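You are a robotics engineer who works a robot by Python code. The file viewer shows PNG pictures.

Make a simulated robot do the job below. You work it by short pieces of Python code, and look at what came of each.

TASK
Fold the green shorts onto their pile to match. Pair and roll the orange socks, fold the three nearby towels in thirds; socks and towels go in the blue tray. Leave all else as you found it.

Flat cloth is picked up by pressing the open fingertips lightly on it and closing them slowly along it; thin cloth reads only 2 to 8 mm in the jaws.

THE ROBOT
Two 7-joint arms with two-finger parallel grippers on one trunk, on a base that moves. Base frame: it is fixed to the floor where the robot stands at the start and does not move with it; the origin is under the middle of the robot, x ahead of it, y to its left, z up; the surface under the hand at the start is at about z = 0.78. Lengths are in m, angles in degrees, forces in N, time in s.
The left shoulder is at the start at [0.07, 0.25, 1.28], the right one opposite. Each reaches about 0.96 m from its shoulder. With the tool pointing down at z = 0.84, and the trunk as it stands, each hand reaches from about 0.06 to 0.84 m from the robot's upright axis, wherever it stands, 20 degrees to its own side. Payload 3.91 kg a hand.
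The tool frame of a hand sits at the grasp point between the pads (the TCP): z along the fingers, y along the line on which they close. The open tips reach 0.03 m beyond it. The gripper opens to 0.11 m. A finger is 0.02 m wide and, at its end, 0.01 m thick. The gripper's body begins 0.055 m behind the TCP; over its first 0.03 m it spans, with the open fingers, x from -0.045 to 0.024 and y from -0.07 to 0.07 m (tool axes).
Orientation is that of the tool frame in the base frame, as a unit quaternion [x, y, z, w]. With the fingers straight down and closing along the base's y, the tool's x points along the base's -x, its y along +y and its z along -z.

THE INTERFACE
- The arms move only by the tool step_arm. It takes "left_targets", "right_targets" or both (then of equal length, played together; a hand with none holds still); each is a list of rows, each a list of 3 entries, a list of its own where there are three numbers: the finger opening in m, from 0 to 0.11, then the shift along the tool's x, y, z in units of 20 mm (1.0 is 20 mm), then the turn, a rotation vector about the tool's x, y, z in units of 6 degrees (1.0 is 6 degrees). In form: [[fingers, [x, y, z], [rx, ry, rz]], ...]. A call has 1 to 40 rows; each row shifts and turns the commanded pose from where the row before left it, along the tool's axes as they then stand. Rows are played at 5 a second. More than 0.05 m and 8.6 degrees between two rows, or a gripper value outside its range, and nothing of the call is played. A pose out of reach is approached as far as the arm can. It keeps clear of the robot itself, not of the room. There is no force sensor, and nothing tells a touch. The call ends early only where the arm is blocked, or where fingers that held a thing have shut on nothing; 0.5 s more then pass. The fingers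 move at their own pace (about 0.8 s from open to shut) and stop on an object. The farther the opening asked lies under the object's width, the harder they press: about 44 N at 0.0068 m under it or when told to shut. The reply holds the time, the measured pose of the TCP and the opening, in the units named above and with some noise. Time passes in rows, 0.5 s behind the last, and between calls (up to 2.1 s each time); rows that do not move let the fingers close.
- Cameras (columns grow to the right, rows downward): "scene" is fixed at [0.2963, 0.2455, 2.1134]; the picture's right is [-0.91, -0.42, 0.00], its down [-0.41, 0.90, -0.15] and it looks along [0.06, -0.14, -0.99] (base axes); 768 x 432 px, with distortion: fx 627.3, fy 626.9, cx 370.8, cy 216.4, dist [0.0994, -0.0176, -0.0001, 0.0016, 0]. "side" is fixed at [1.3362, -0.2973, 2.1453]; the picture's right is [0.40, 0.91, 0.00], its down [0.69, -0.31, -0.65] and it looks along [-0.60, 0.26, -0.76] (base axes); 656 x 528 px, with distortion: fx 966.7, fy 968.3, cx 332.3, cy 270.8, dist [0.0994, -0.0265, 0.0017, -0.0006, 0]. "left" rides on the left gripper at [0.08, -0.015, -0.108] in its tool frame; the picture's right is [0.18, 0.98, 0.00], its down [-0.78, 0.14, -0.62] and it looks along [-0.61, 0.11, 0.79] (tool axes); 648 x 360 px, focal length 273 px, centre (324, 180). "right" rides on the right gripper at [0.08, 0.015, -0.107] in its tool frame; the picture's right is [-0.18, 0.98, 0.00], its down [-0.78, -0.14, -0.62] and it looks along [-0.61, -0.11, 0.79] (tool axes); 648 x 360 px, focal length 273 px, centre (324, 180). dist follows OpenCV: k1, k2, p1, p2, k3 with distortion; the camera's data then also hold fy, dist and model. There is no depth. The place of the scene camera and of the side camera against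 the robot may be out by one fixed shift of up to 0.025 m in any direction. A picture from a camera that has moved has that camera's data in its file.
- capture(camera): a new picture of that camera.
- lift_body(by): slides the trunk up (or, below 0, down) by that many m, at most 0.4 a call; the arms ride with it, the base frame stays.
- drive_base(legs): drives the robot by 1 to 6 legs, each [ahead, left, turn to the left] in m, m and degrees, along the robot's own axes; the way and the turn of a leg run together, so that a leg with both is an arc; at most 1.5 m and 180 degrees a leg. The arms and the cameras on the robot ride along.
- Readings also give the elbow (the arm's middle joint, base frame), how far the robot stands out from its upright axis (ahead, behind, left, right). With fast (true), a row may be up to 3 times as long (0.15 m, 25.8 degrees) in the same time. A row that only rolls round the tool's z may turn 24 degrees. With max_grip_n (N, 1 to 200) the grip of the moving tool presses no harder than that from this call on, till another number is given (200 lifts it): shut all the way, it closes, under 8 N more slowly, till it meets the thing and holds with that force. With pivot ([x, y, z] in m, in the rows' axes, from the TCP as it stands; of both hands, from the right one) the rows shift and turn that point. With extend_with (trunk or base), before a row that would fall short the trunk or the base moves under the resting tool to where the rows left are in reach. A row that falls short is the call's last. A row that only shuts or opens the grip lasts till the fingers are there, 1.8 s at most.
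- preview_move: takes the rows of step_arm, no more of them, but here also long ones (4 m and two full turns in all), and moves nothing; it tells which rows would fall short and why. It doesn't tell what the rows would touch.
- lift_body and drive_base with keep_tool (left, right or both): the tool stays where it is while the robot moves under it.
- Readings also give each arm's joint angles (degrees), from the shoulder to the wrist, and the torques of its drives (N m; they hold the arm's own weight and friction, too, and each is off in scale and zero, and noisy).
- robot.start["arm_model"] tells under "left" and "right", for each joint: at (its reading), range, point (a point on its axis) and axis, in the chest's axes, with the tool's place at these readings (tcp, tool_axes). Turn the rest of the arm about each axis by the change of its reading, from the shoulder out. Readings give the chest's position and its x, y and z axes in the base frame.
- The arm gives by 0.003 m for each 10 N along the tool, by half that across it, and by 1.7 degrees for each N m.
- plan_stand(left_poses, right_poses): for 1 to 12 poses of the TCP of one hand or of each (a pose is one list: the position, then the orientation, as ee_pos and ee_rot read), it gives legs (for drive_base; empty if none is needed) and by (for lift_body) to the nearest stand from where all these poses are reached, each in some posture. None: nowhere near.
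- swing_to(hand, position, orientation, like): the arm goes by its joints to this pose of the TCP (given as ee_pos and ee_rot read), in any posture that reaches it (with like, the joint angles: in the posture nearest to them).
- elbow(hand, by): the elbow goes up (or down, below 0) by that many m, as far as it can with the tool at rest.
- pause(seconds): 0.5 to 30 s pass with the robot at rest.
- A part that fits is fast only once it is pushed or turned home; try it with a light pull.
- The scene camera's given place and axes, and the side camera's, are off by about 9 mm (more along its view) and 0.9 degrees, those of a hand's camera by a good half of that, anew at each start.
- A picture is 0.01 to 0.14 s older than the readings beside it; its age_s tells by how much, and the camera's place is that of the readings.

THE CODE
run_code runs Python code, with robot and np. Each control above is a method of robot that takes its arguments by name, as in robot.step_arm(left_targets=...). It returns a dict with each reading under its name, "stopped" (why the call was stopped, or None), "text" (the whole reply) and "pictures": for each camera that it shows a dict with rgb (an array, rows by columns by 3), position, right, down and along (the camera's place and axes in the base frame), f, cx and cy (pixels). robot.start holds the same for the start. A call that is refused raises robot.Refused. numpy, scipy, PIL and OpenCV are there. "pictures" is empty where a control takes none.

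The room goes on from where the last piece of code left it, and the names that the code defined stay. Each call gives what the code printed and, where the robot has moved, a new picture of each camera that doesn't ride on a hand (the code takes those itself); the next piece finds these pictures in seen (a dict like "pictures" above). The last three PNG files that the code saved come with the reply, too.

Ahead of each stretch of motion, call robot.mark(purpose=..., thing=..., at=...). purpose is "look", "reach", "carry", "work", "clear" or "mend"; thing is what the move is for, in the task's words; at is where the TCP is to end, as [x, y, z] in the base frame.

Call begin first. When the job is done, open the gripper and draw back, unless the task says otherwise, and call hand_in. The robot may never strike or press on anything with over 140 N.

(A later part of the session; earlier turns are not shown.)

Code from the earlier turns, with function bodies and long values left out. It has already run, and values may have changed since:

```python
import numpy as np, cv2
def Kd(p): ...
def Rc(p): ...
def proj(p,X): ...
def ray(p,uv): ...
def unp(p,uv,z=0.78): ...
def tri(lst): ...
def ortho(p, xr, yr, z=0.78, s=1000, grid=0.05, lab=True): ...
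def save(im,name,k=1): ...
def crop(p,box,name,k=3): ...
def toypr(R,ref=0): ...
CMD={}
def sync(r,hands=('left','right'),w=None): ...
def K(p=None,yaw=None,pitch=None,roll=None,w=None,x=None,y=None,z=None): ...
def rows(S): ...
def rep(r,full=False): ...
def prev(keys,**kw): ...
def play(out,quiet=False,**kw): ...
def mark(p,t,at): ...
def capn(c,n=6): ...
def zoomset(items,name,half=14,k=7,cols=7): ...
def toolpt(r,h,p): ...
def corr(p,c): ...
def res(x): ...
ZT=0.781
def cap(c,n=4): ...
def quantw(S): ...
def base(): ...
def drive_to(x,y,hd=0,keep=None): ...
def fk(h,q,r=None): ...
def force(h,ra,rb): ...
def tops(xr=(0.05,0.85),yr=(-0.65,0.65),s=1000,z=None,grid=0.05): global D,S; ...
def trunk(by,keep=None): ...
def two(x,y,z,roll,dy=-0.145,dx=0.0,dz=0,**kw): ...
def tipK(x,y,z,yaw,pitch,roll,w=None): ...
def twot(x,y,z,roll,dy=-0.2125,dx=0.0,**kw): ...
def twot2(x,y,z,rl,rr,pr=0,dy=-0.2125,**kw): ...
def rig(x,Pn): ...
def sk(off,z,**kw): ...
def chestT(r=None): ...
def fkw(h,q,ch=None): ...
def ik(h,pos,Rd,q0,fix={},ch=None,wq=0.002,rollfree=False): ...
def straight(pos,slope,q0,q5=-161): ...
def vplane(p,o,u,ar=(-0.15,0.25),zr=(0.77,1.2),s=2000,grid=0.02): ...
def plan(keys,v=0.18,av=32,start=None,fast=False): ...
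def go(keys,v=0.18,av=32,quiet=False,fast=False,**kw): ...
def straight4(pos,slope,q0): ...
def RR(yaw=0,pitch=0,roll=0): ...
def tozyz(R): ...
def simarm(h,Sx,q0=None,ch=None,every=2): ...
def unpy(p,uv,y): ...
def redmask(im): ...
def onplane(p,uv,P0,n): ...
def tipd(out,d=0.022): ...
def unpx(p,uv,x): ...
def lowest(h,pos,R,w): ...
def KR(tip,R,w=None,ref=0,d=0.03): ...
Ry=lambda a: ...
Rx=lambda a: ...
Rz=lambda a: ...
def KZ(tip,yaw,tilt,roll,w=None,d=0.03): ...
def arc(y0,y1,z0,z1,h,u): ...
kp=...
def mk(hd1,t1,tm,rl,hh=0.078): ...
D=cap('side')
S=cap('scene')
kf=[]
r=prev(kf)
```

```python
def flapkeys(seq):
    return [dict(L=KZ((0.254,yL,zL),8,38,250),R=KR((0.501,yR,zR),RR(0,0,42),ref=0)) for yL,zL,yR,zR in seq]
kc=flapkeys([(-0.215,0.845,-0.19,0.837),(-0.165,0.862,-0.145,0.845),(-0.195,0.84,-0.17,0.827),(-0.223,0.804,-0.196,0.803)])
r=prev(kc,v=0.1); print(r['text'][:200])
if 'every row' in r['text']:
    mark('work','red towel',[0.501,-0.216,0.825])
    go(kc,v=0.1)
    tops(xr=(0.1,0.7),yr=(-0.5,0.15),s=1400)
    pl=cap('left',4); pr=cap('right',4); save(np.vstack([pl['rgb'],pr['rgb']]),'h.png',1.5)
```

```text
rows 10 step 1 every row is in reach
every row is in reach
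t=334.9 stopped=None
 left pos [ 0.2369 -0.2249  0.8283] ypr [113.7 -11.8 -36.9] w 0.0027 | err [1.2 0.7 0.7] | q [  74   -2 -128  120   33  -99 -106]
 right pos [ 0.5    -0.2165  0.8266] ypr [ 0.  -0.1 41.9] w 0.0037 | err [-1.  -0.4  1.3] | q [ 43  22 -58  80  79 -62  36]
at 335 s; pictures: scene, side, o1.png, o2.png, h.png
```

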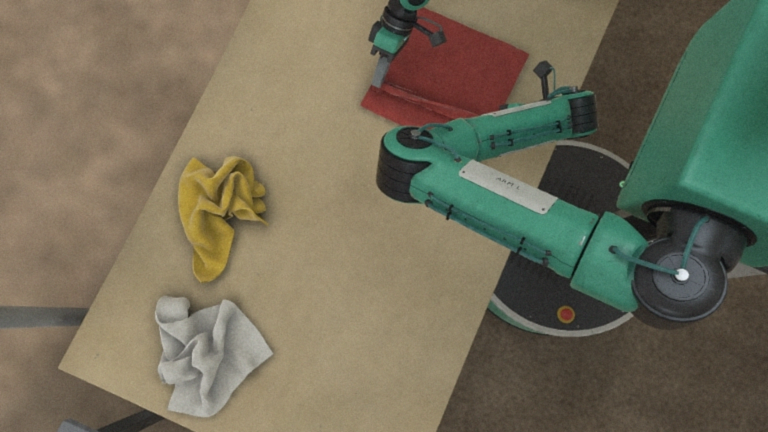

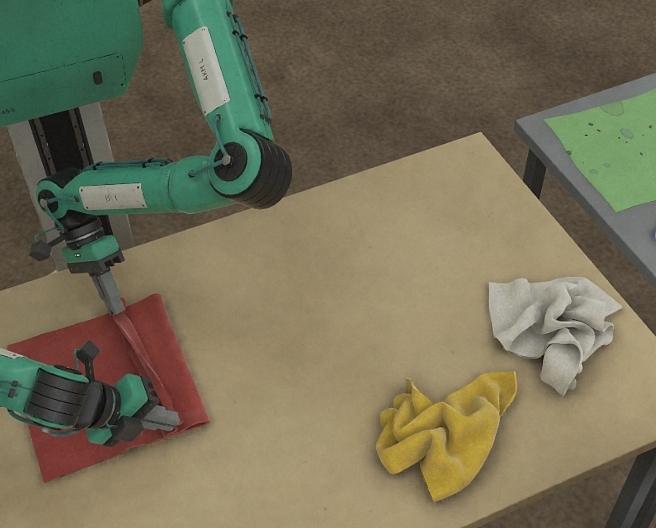

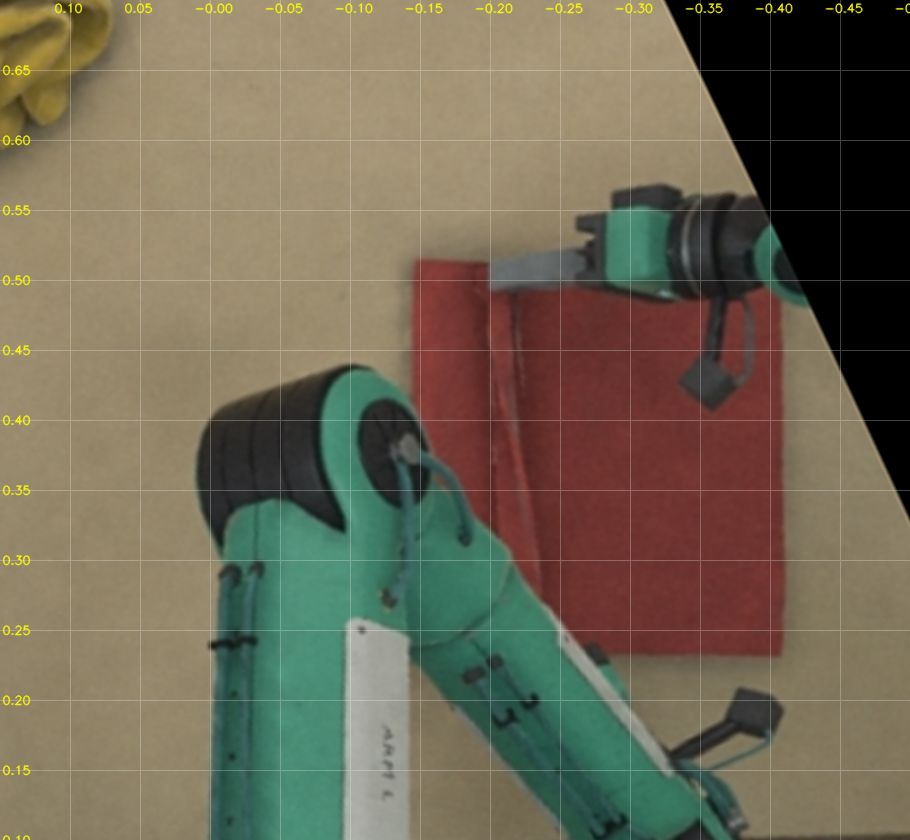

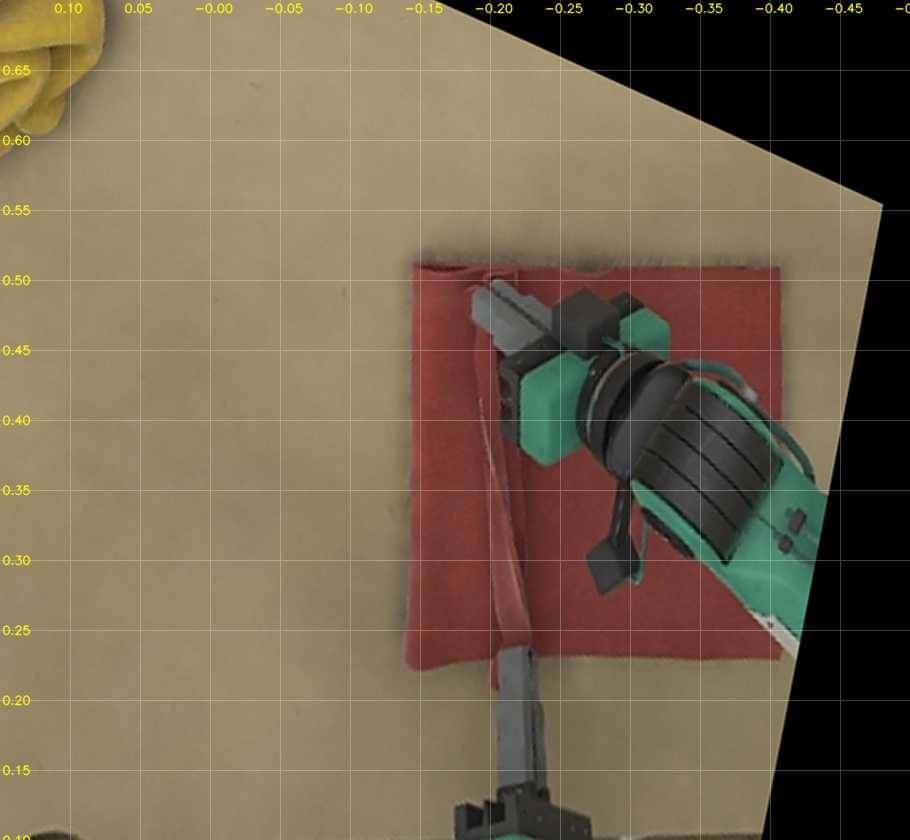

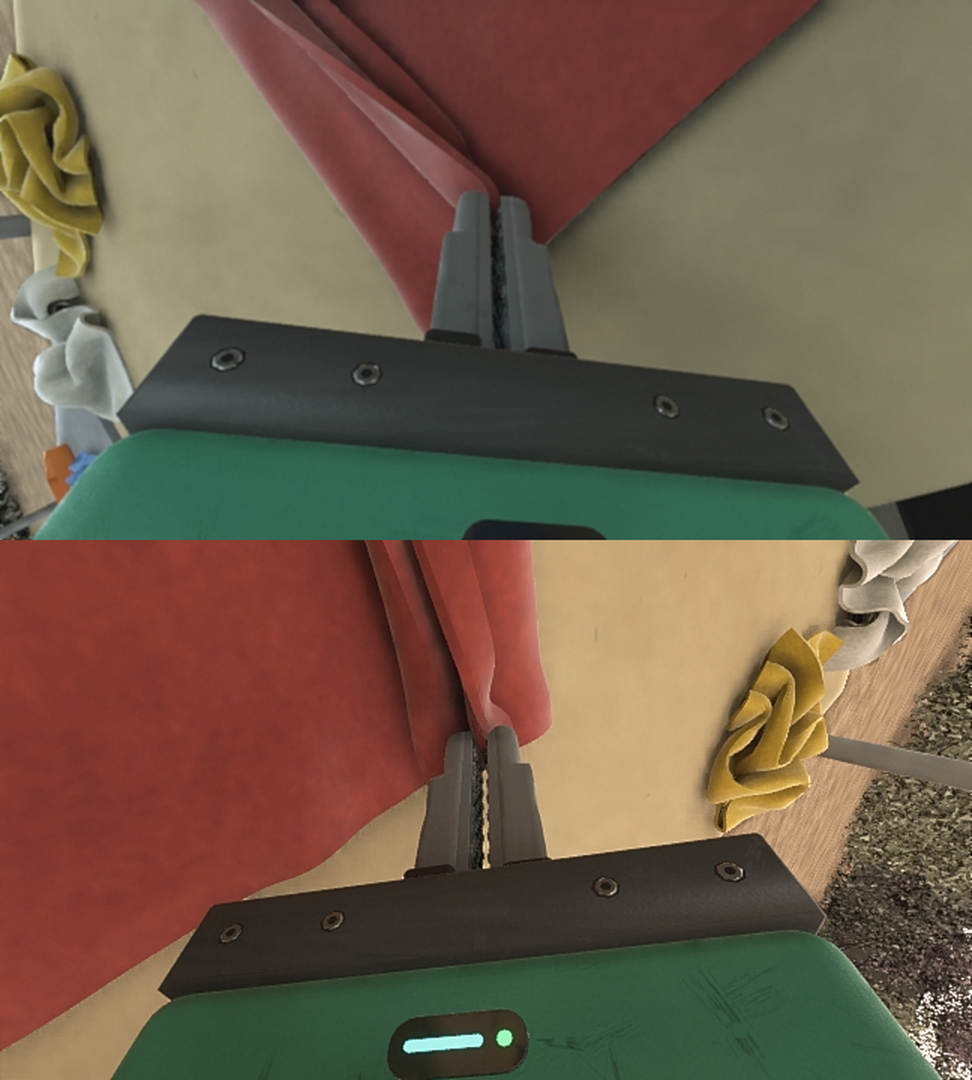

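```python
def fk_(yL,zL,rl,tl,yR,zR,rr,hd=5):
    return dict(L=KZ((0.256,yL,zL),hd,tl,rl),R=KR((0.501,yR,zR),RR(0,0,rr),ref=0))
kb=[fk_(-0.17,0.872,215,30,-0.15,0.855,30),fk_(-0.075,0.855,170,26,-0.088,0.838,12,0),fk_(-0.022,0.815,140,32,-0.05,0.802,0,-5)]
kb[-1]['stop']=True
kf=[fk_(-0.06,0.852,160,27,-0.075,0.83,8,0),fk_(-0.118,0.866,185,27,-0.118,0.846,20),fk_(-0.168,0.857,210,30,-0.157,0.841,30),fk_(-0.21,0.83,235,35,-0.187,0.822,38,8),fk_(-0.232,0.804,250,38,-0.202,0.803,42,8)]
r=prev(kb+kf,v=0.12,av=38); print(r['text'][:300])
if 'every row' in r['text']:
    mark('mend','red towel',[0.501,-0.222,0.825])
    go(kb,v=0.12,av=38)
    tops(xr=(0.1,0.7),yr=(-0.5,0.15),s=1400)
```

```text
rows 31 step 1 every row is in reach
every row is in reach
t=338.5 stopped=None
 left pos [ 0.2414 -0.0199  0.8407] ypr [-140.8  -24.3   21.5] w 0.0027 | err [1.2 0.7 0.3] | q [  54   52 -110  139    6  -82  -43]
 right pos [ 0.5003 -0.0494  0.8321] ypr [ 0.2 -0.5  0.2] w 0.0037 | err [-0.7  0.6  0.1] | q [ 62 -11 -78  51  58 -85  60]
at 339 s; pictures: scene, side, o1.png, o2.png
```

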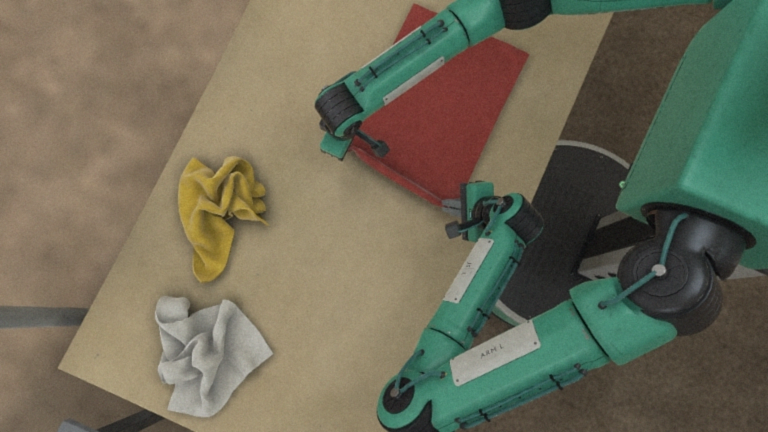

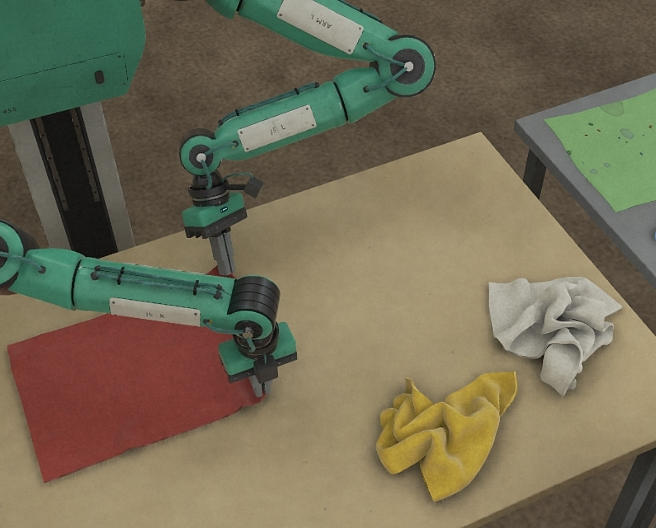

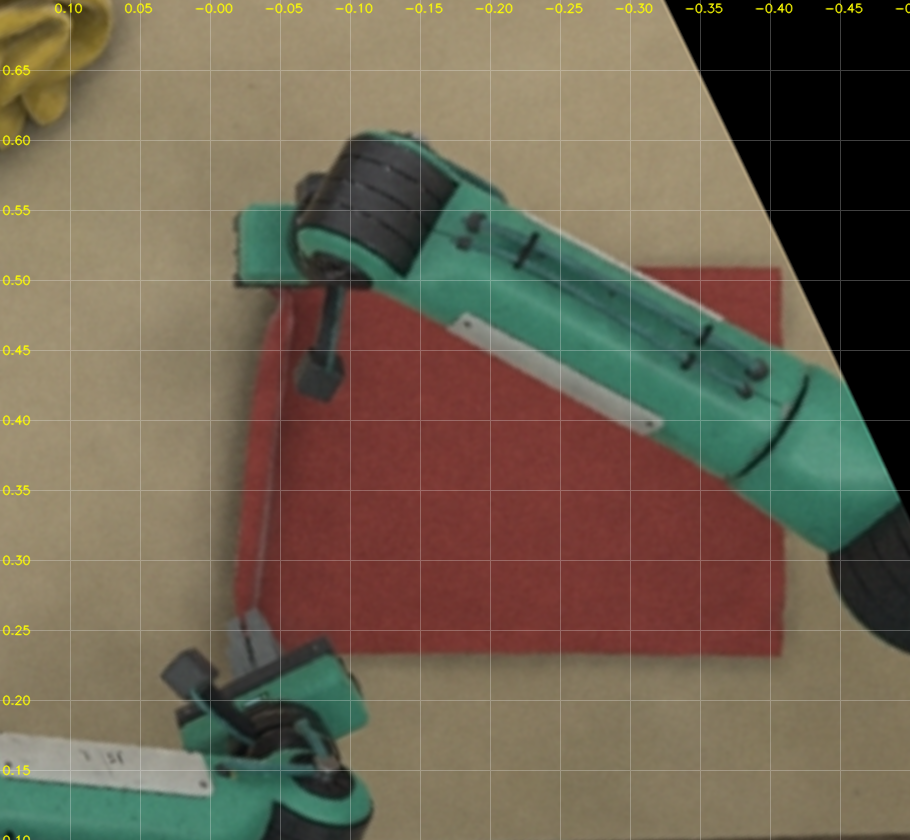

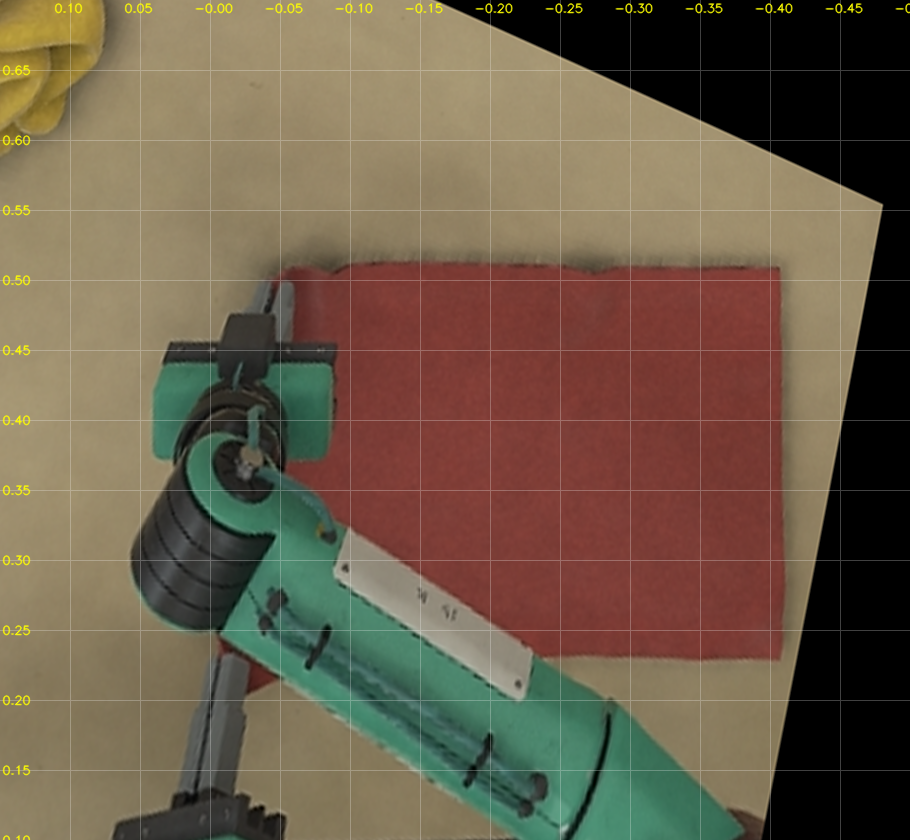

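```python
mark('work','red towel',[0.501,-0.222,0.825])
go(kf,v=0.12,av=38)
tops(xr=(0.1,0.7),yr=(-0.5,0.15),s=1400)
pl=cap('left',4); pr=cap('right',4); save(np.vstack([pl['rgb'],pr['rgb']]),'h.png',1.5)
```

```text
t=342.0 stopped=None
 left pos [ 0.2387 -0.234   0.8282] ypr [114.  -11.9 -36.5] w 0.0027 | err [1.  0.6 0.6] | q [  74   -2 -127  118   33  -99 -107]
 right pos [ 0.501  -0.223   0.8246] ypr [ 0.2  0.1 41.8] w 0.0037 | err [ 0.  -0.9 -0.7] | q [ 43  22 -57  79  79 -62  36]
at 342 s; pictures: scene, side, o1.png, o2.png, h.png
```

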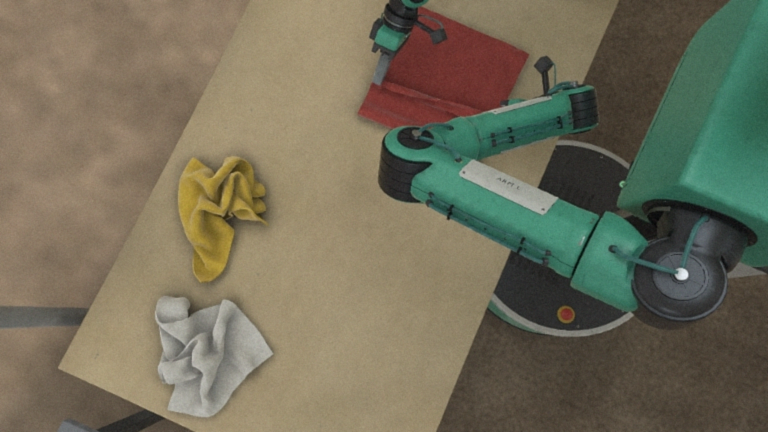

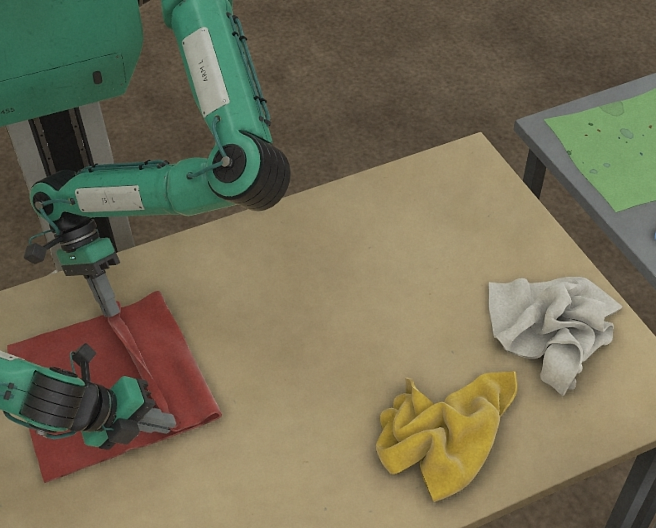

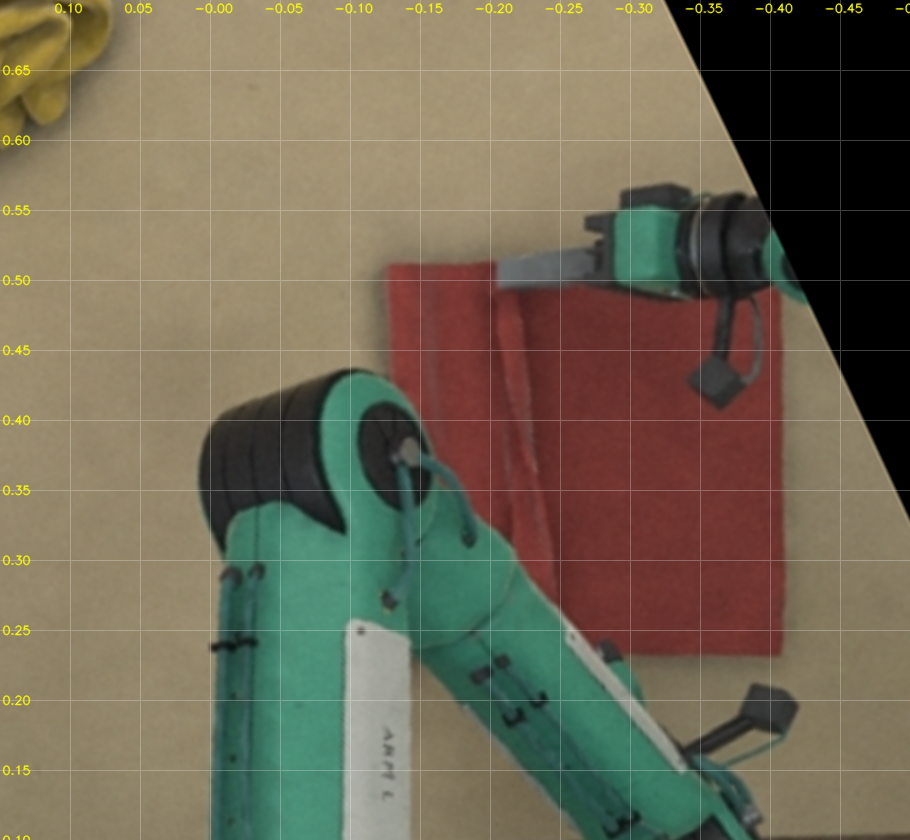

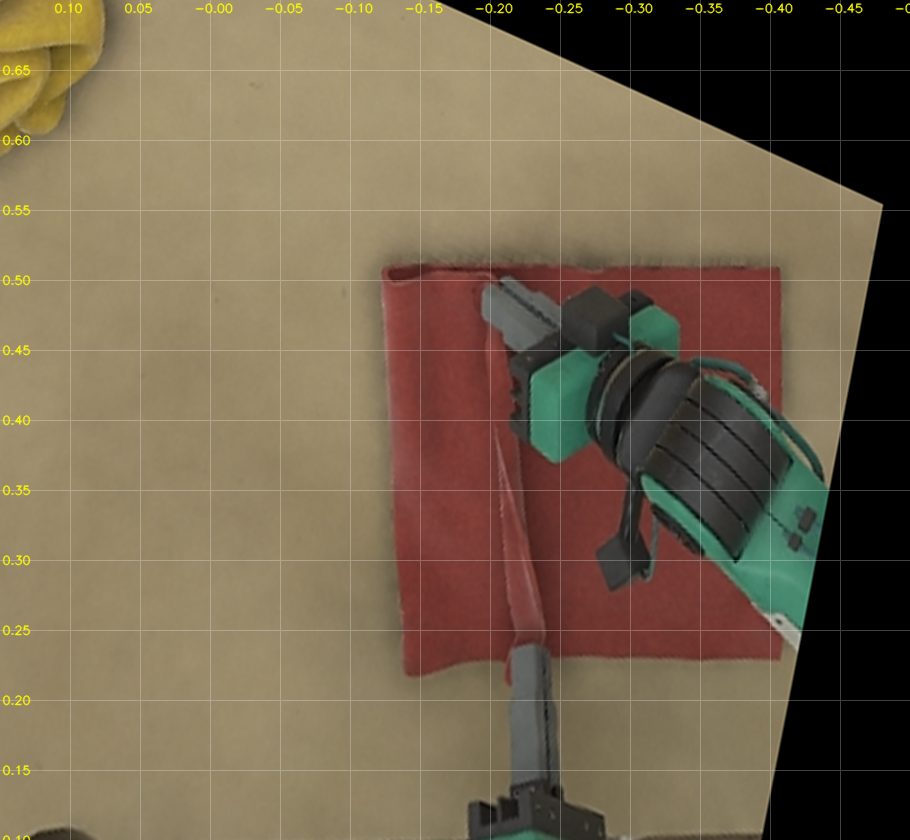

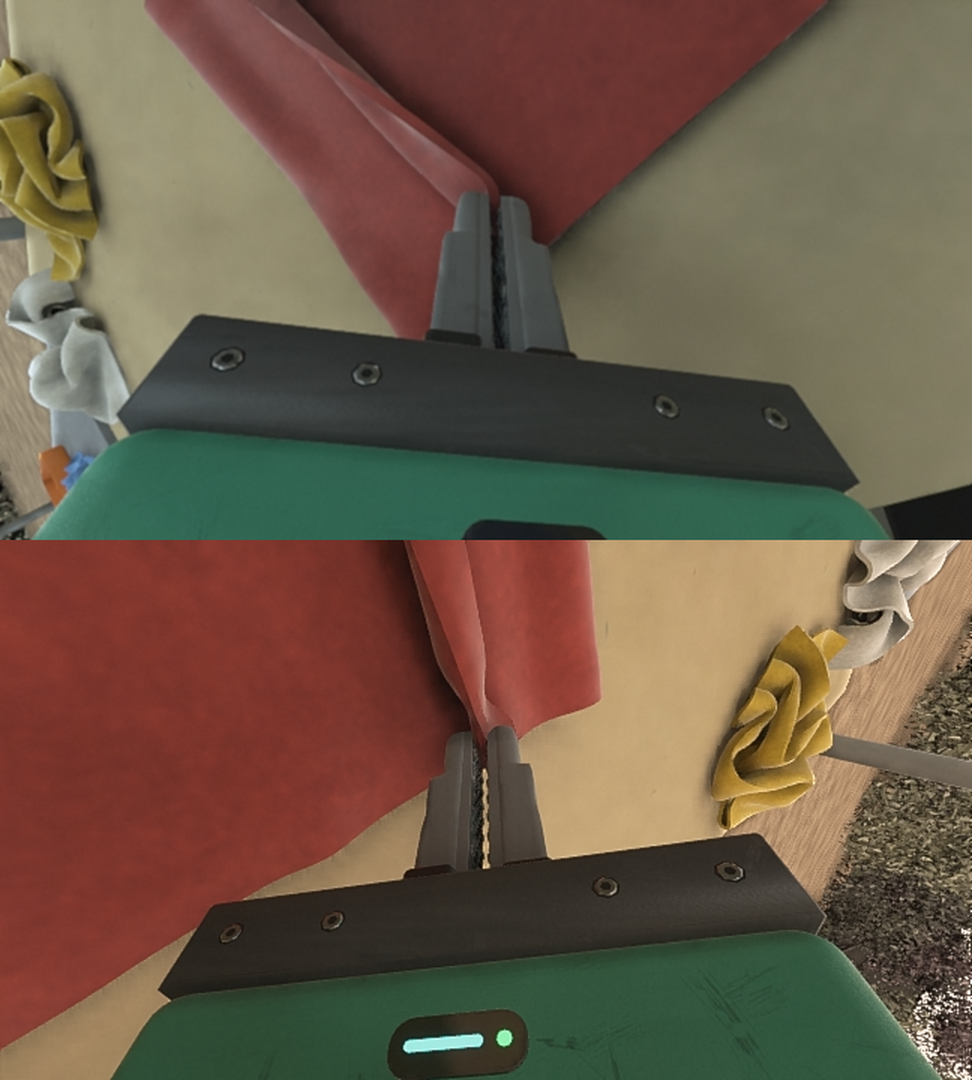

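```python
k=[dict(L=KZ((0.256,-0.243,0.803),8,38,250),R=KR((0.501,-0.210,0.803),RR(0,0,42),ref=0),v=0.05),
   dict(L=KZ((0.256,-0.244,0.804),8,38,250,w=0.018),R=KR((0.501,-0.212,0.804),RR(0,0,42),w=0.018,ref=0),t=0.4),
   dict(L=KZ((0.235,-0.275,0.815),8,38,240),R=KR((0.501,-0.262,0.808),RR(0,0,42),ref=0),v=0.07),
   dict(L=KZ((0.235,-0.33,0.85),0,20,130,w=0.032),R=KR((0.498,-0.33,0.84),RR(0,0,18),w=0.032,ref=0),av=70),
   dict(L=KZ((0.243,-0.380,0.822),0,0,0),R=KR((0.496,-0.381,0.822),RR(0,0,0),ref=0),av=70)]
out=plan(k,fast=True); simarm('left',out['left'],every=3)
r=prev(k,av=38); print(r['text'][:300])
```

```text
0 [  74   -2 -127  118   33  -98 -107] elbow [0.34 0.01 1.13] err 0.000 0.0
3 [  73   -3 -127  117   33  -98 -107] elbow [0.34 0.   1.12] err 0.000 0.0
6 [  70   -6 -124  116   34 -102 -102] elbow [ 0.33 -0.02  1.11] err 0.000 0.0
9 [  65   -4 -116  115   31 -105  -87] elbow [ 0.32 -0.01  1.08] err 0.000 0.0
12 [  54    0 -100  114   28 -108  -59] elbow [0.28 0.02 1.01] err 0.000 0.0
15 [  40   -1  -85  111   23 -112  -28] elbow [0.22 0.02 0.95] err 0.000 0.0
18 [  29   -6  -72  105   18 -115   10] elbow [ 0.16 -0.02  0.91] err 0.000 0.0
21 [  26   -9  -67   99   19 -115   53] elbow [ 0.14 -0.04  0.9 ] err 0.000 0.0
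24 [  25  -11  -64   95   20 -115   72] elbow [ 0.13 -0.06  0.9 ] err 0.000 0.0
rows 43 step 2 every row is in reach
every row is in reach
at 342 s; pictures: scene, side
```

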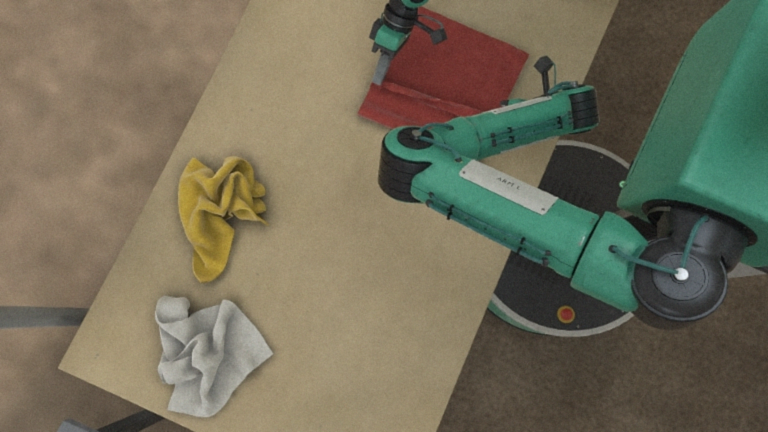

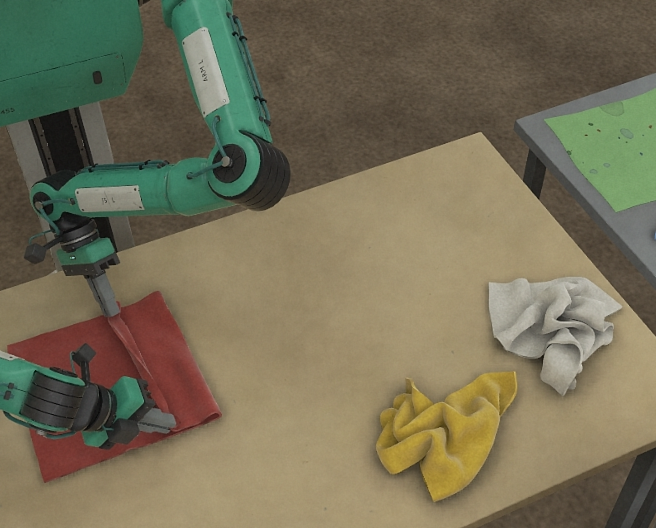

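```python
k=[dict(L=KZ((0.256,-0.243,0.803),8,38,250),R=KR((0.501,-0.210,0.803),RR(0,0,42),ref=0),v=0.05),
   dict(L=KZ((0.256,-0.244,0.804),8,38,250,w=0.018),R=KR((0.501,-0.212,0.804),RR(0,0,42),w=0.018,ref=0),t=0.4),
   dict(L=KZ((0.238,-0.275,0.815),8,38,245),R=KR((0.501,-0.262,0.808),RR(0,0,42),ref=0),v=0.07),
   dict(L=KZ((0.238,-0.335,0.84),0,18,210,w=0.032),R=KR((0.498,-0.33,0.835),RR(0,0,18),w=0.032,ref=0)),
   dict(L=KZ((0.243,-0.380,0.815),0,0,180),R=KR((0.496,-0.381,0.815),RR(0,0,0),ref=0))]
simarm('left',plan(k,av=38)['left'],every=3)
r=prev(k,av=38); print(r['text'][:300])
if 'every row' in r['text']:
    mark('reach','red towel',[0.496,-0.381,0.845])
    go(k,av=38)
    tops(xr=(0.1,0.7),yr=(-0.5,0.15),s=1400)
    pl=cap('left',4); pr=cap('right',4); save(np.hstack([np.array(ortho(pl,(0.18,0.34),(-0.44,-0.2),z=ZT+.004,s=3000,grid=0.02)),np.array(ortho(pr,(0.40,0.56),(-0.44,-0.2),z=ZT+.004,s=3000,grid=0.02))]),'h.png')
```

```text
0 [  74   -2 -127  118   33  -98 -107] elbow [0.34 0.01 1.13] err 0.000 0.0
3 [  73   -3 -127  117   33  -98 -107] elbow [0.34 0.   1.12] err 0.000 0.0
6 [  72   -6 -124  116   34 -101 -105] elbow [ 0.33 -0.02  1.11] err 0.000 0.0
9 [  70   -6 -118  114   36 -100 -101] elbow [ 0.33 -0.02  1.1 ] err 0.000 0.0
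12 [  66   -2 -106  111   44  -95  -96] elbow [0.32 0.   1.08] err 0.000 0.0
15 [ 59  -3 -97 102  52 -94 -87] elbow [ 0.3  -0.    1.04] err 0.000 0.0
18 [ 55  -5 -92  95  56 -93 -81] elbow [ 0.28 -0.01  1.02] err 0.000 0.0
rows 18 step 1 every row is in reach
every row is in reach
t=346.8 stopped=None
 left pos [ 0.243  -0.3811  0.845 ] ypr [ 1.799e+02  2.000e-01 -1.000e-01] w 0.0323 | err [ 0.  -1.1  0. ] | q [ 56  -5 -92  95  56 -94 -81]
 right pos [ 0.4961 -0.381   0.8446] ypr [-0.2  0.1  0. ] w 0.0317 | err [ 0.1  0.  -0.4] | q [ 55  32 -71  88  61 -88  52]
at 347 s; pictures: scene, side, o1.png, o2.png, h.png
```

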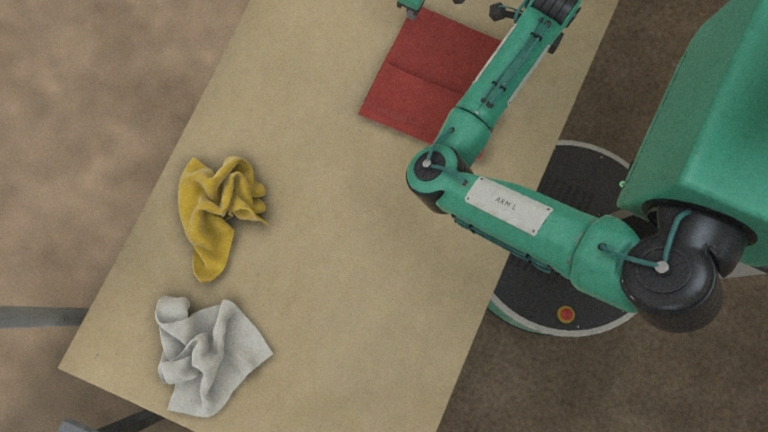

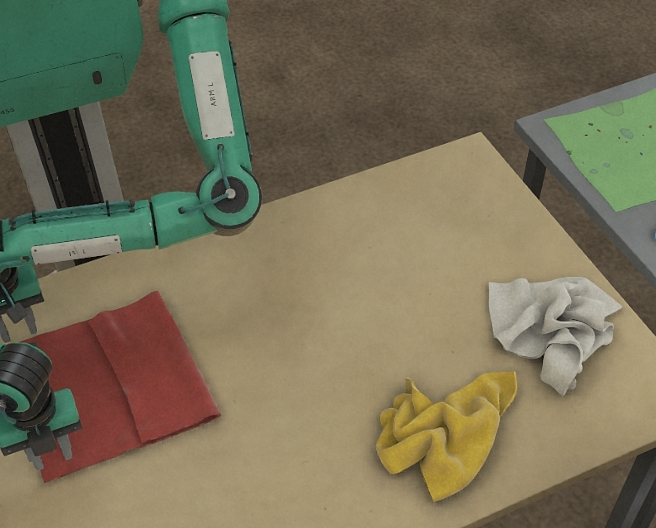

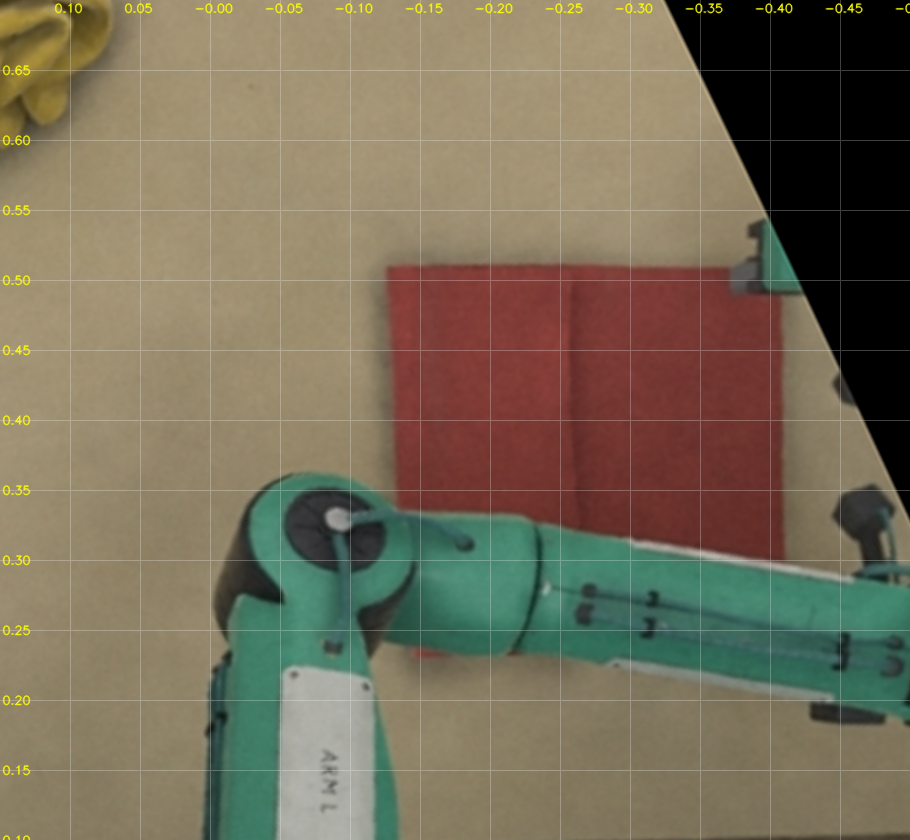

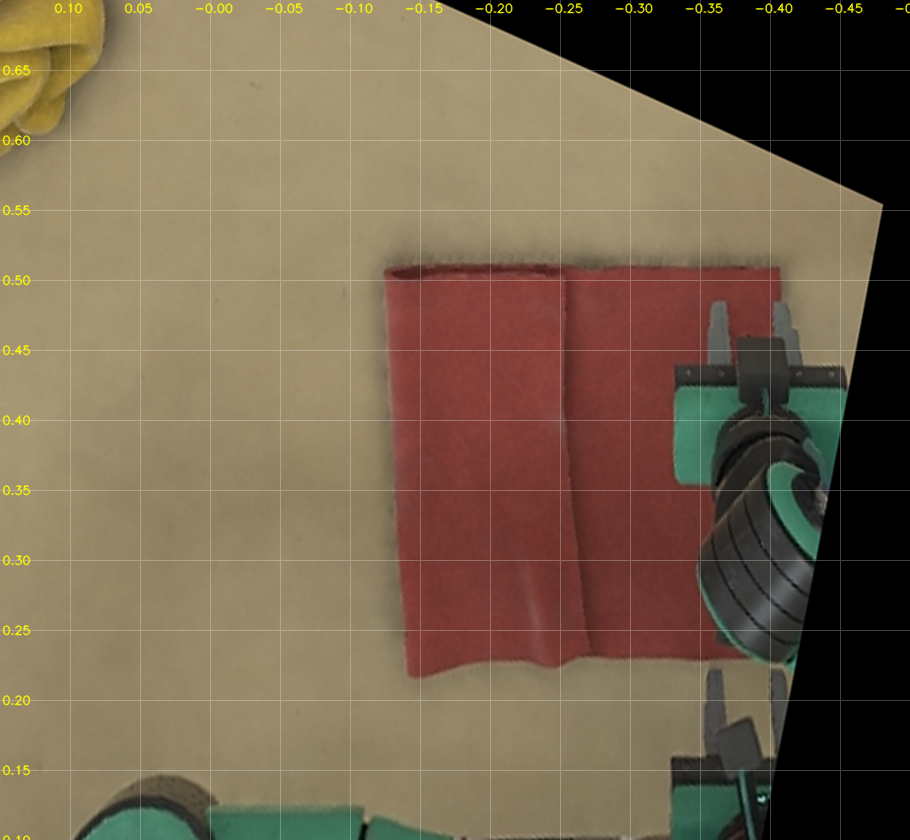

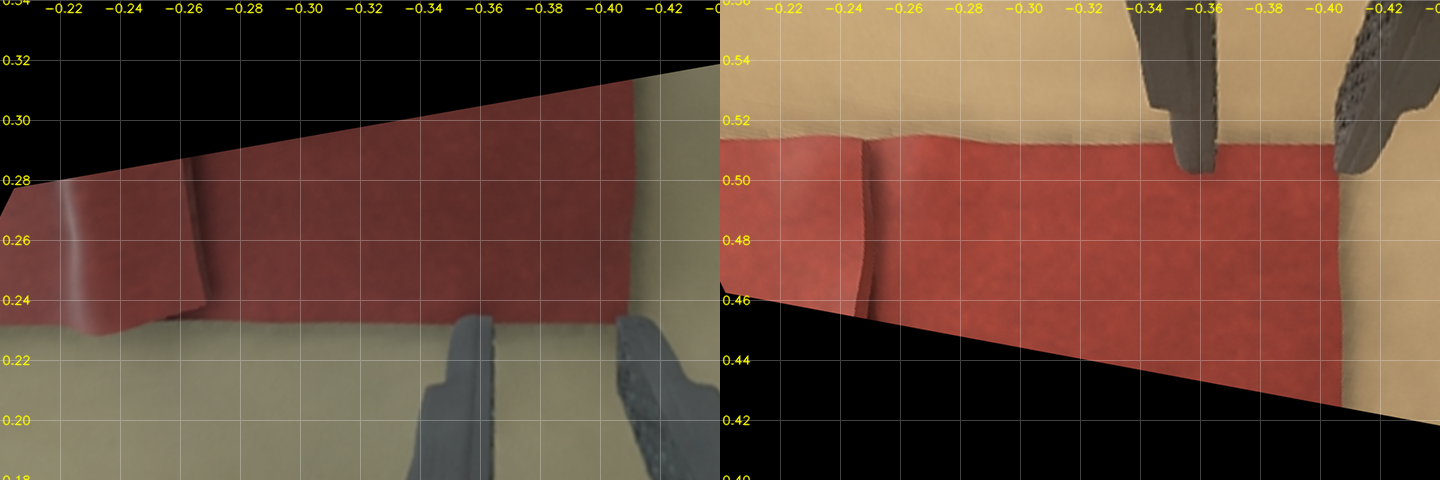

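```python
CMD['left'][3:6]=[180,0,0]
kp=[dict(L=K((0.244,-0.384,0.822)),R=K((0.500,-0.381,0.823)),v=0.1),dict(L=K(z=0.8105),R=K(z=0.8118),v=0.04,stop=True),
    dict(L=K(y=-0.370,w=0.0),R=K(y=-0.367,w=0.0),t=1.4),dict(L=K(w=0.0),R=K(w=0.0),t=0.2)]
mark('work','red towel',[0.5,-0.367,0.812])
go(kp)
tops(xr=(0.1,0.7),yr=(-0.5,0.15),s=1400)
pl=cap('left',4); pr=cap('right',4); save(np.vstack([pl['rgb'],pr['rgb']]),'h.png',1.5)
```

```text
t=349.1 stopped=None
 left pos [ 0.2439 -0.3725  0.8142] ypr [180.1  -0.2   0.2] w 0.0040 | err [-0.1 -2.5  3.7] | q [ 54  -3 -94  94  54 -90 -82]
 right pos [ 0.5001 -0.368   0.8153] ypr [-0.1  0.1  0.1] w 0.0032 | err [ 0.1 -1.   3.5] | q [ 54  30 -71  84  59 -86  50]
at 349 s; pictures: scene, side, o1.png, o2.png, h.png
```

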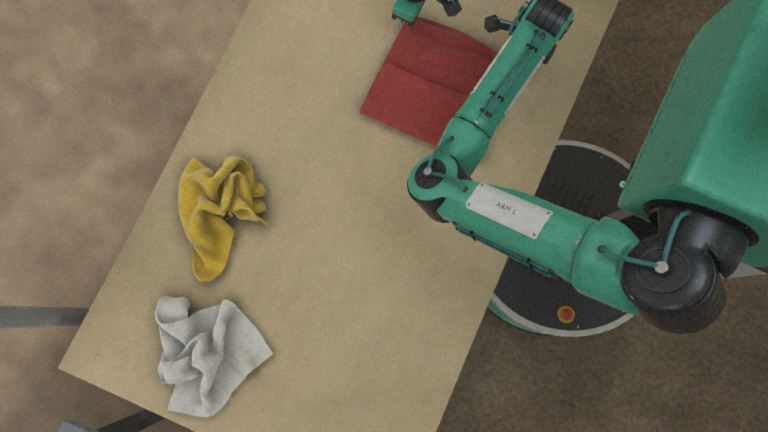

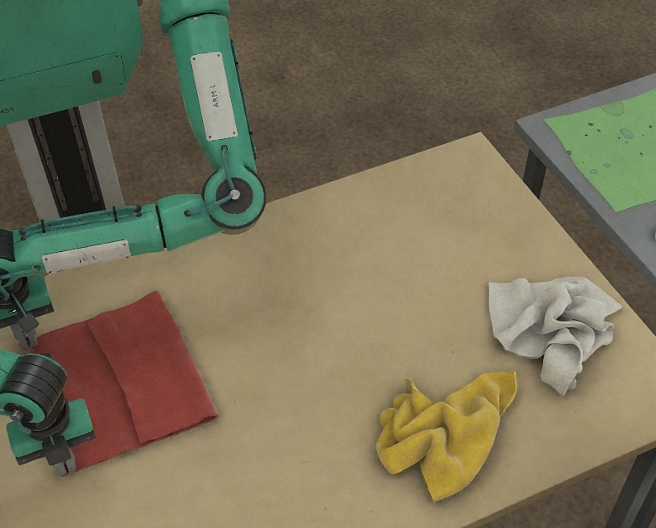

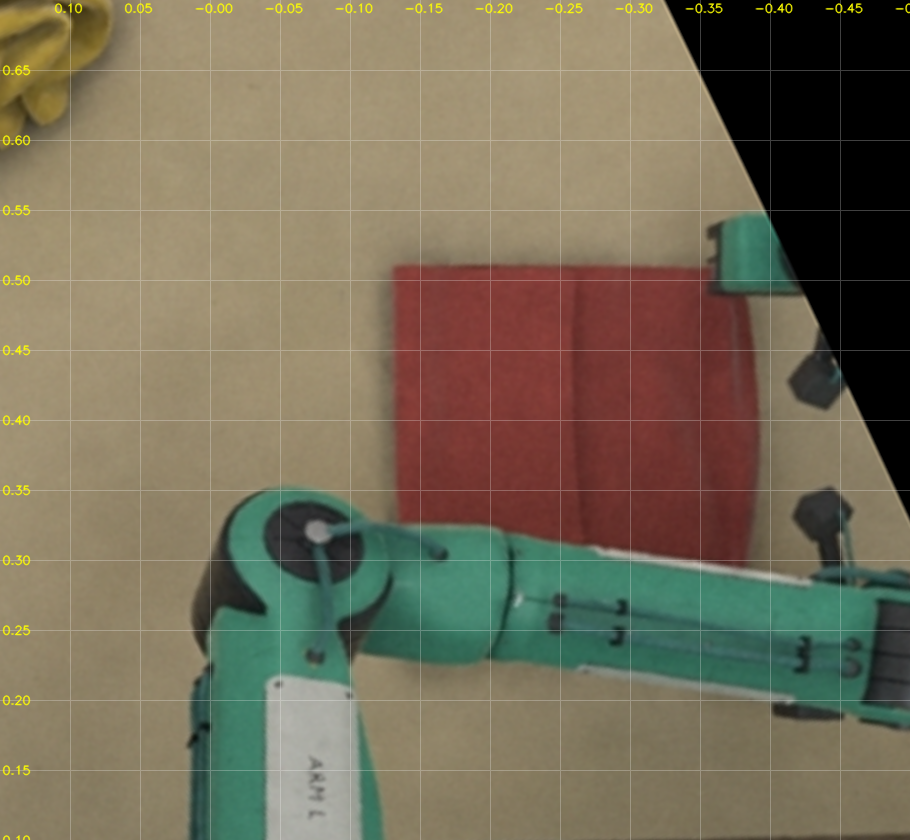

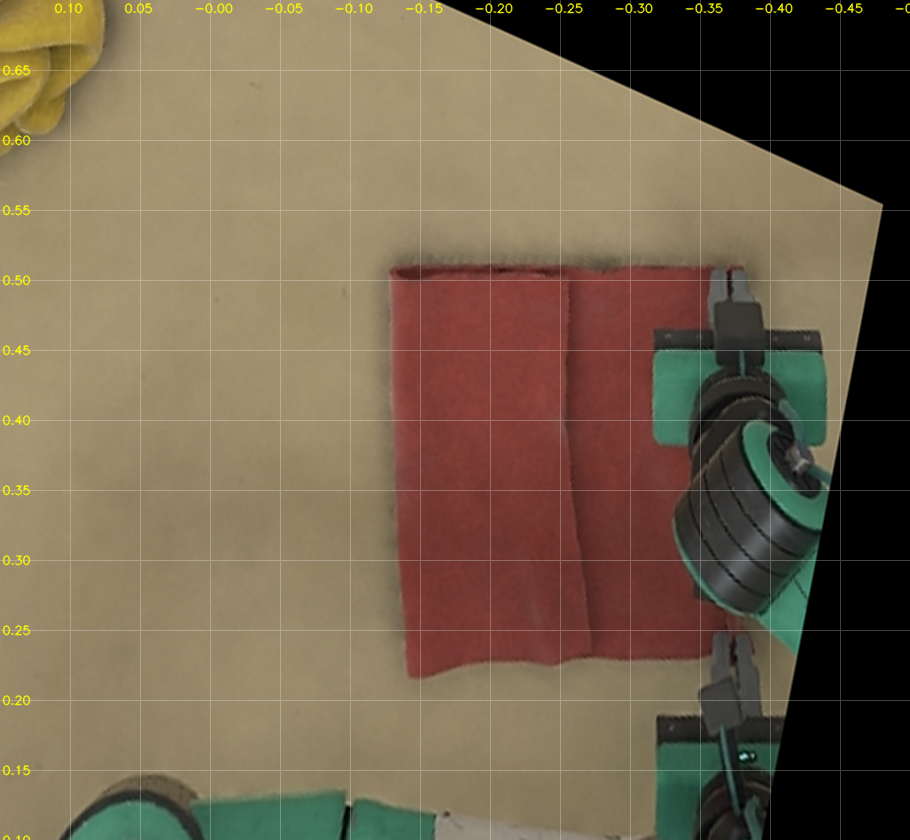

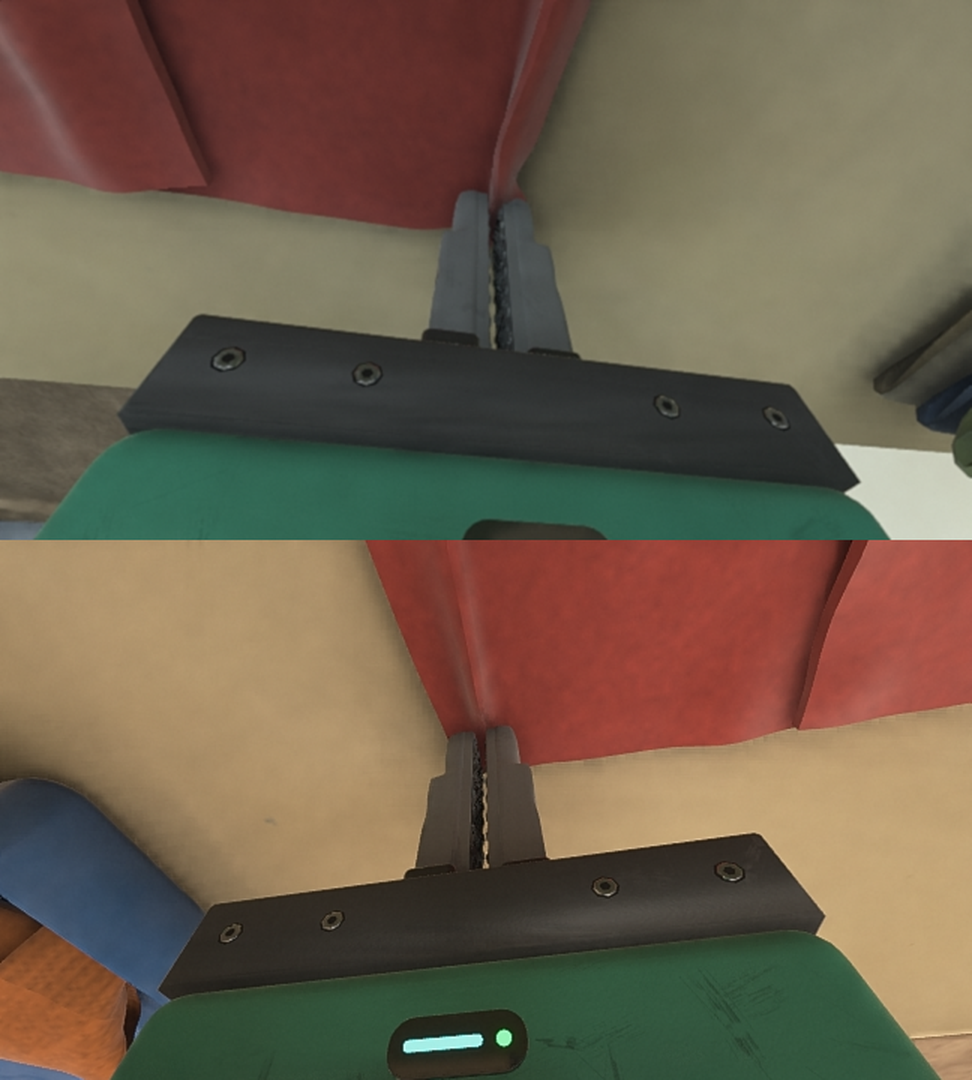

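```python
ARC=[(-0.86,0.030,3),(-0.61,0.053,9),(-0.12,0.068,20),(0.33,0.064,30),(0.68,0.046,38),(0.93,0.025,42)]
def foldkeys(PL,PR,ycL,ycR,sg,zl=0.0,yawL=180,yawR=0,xe=(0,0)):
    # PL,PR: (x,y) of grips; yc: fold-line y; sg: +1 when the flap travels to +y
    ks=[]
    for a_,h_,t_ in ARC:
        d={}
        for nm,P,yc,yw,xx in (('L',PL,ycL,yawL,xe[0]),('R',PR,ycR,yawR,xe[1])):
            Lf=abs(P[1]-yc); u=(a_+1)/1.93
            z=0.783+(h_*Lf/0.094 if a_<0.9 else h_)+zl*u
            d[nm]=KR((P[0]+xx*u,yc+sg*a_*Lf,z),Rx(-sg*t_)*RR(yw,0,0),ref=yw)
        ks.append(d)
    return ks
kf=foldkeys((0.244,-0.370),(0.500,-0.366),-0.276,-0.2715,+1)
out=plan(kf,v=0.12,av=38)
for h in out: s_=out[h][-1]; print(h,s_.round(3),lowest(h,s_[:3],RR(*s_[3:6]),0.018))
simarm('left',out['left'],every=3)
r=prev(kf,v=0.12,av=38); print(r['text'][:300])
```

```text
left [ 2.44e-01 -1.69e-01  8.30e-01  1.80e+02 -0.00e+00  4.20e+01  0.00e+00] (np.float64(0.7953), np.float64(0.824), np.float64(0.886))
right [  0.5    -0.164   0.83    0.     -0.    -42.      0.   ] (np.float64(0.7953), np.float64(0.824), np.float64(0.886))
0 [ 54  -3 -95  93  54 -90 -83] elbow [ 0.28 -0.    1.01] err 0.000 0.0
3 [ 55   6 -90 107  54 -88 -81] elbow [0.28 0.06 1.02] err 0.000 0.0
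6 [ 52  23 -86 120  52 -75 -86] elbow [0.25 0.17 1.02] err 0.000 0.0
9 [ 45  39 -84 124  53 -54 -98] elbow [0.19 0.28 1.02] err 0.000 0.0
11 [  42   46  -85  122   58  -42 -108] elbow [0.15 0.31 1.03] err 0.000 0.0
rows 11 step 1 every row is in reach
every row is in reach
at 349 s; pictures: scene, side
```

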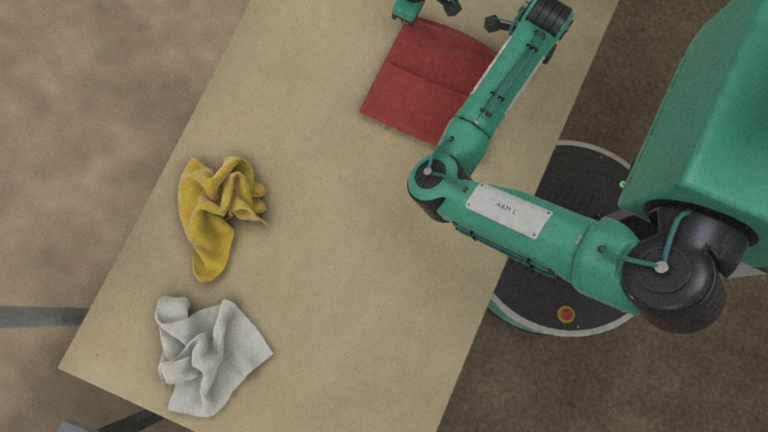

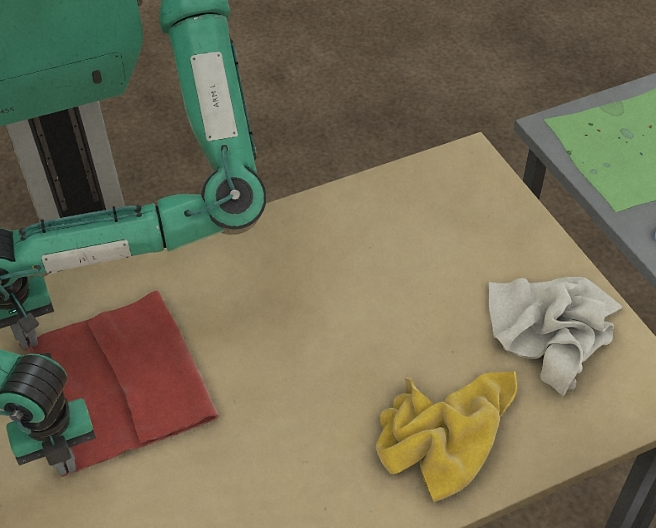

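```python
mark('work','red towel',[0.5,-0.164,0.83])
go(kf,v=0.12,av=38)
tops(xr=(0.1,0.7),yr=(-0.5,0.15),s=1400)
pl=cap('left',4); pr=cap('right',4); save(np.vstack([pl['rgb'],pr['rgb']]),'h.png',1.5)
```

```text
t=352.6 stopped=None
 left pos [ 0.2441 -0.169   0.8303] ypr [ 1.80e+02 -1.00e-01  4.19e+01] w 0.0037 | err [ 0.1 -0.5  0. ] | q [  42   45  -85  123   56  -42 -107]
 right pos [ 0.5    -0.1639  0.8299] ypr [  0.   -0.  -41.9] w 0.0028 | err [ 0.  -0.4 -0.4] | q [  68  -16 -101   40   59 -107   61]
at 353 s; pictures: scene, side, o1.png, o2.png, h.png
```

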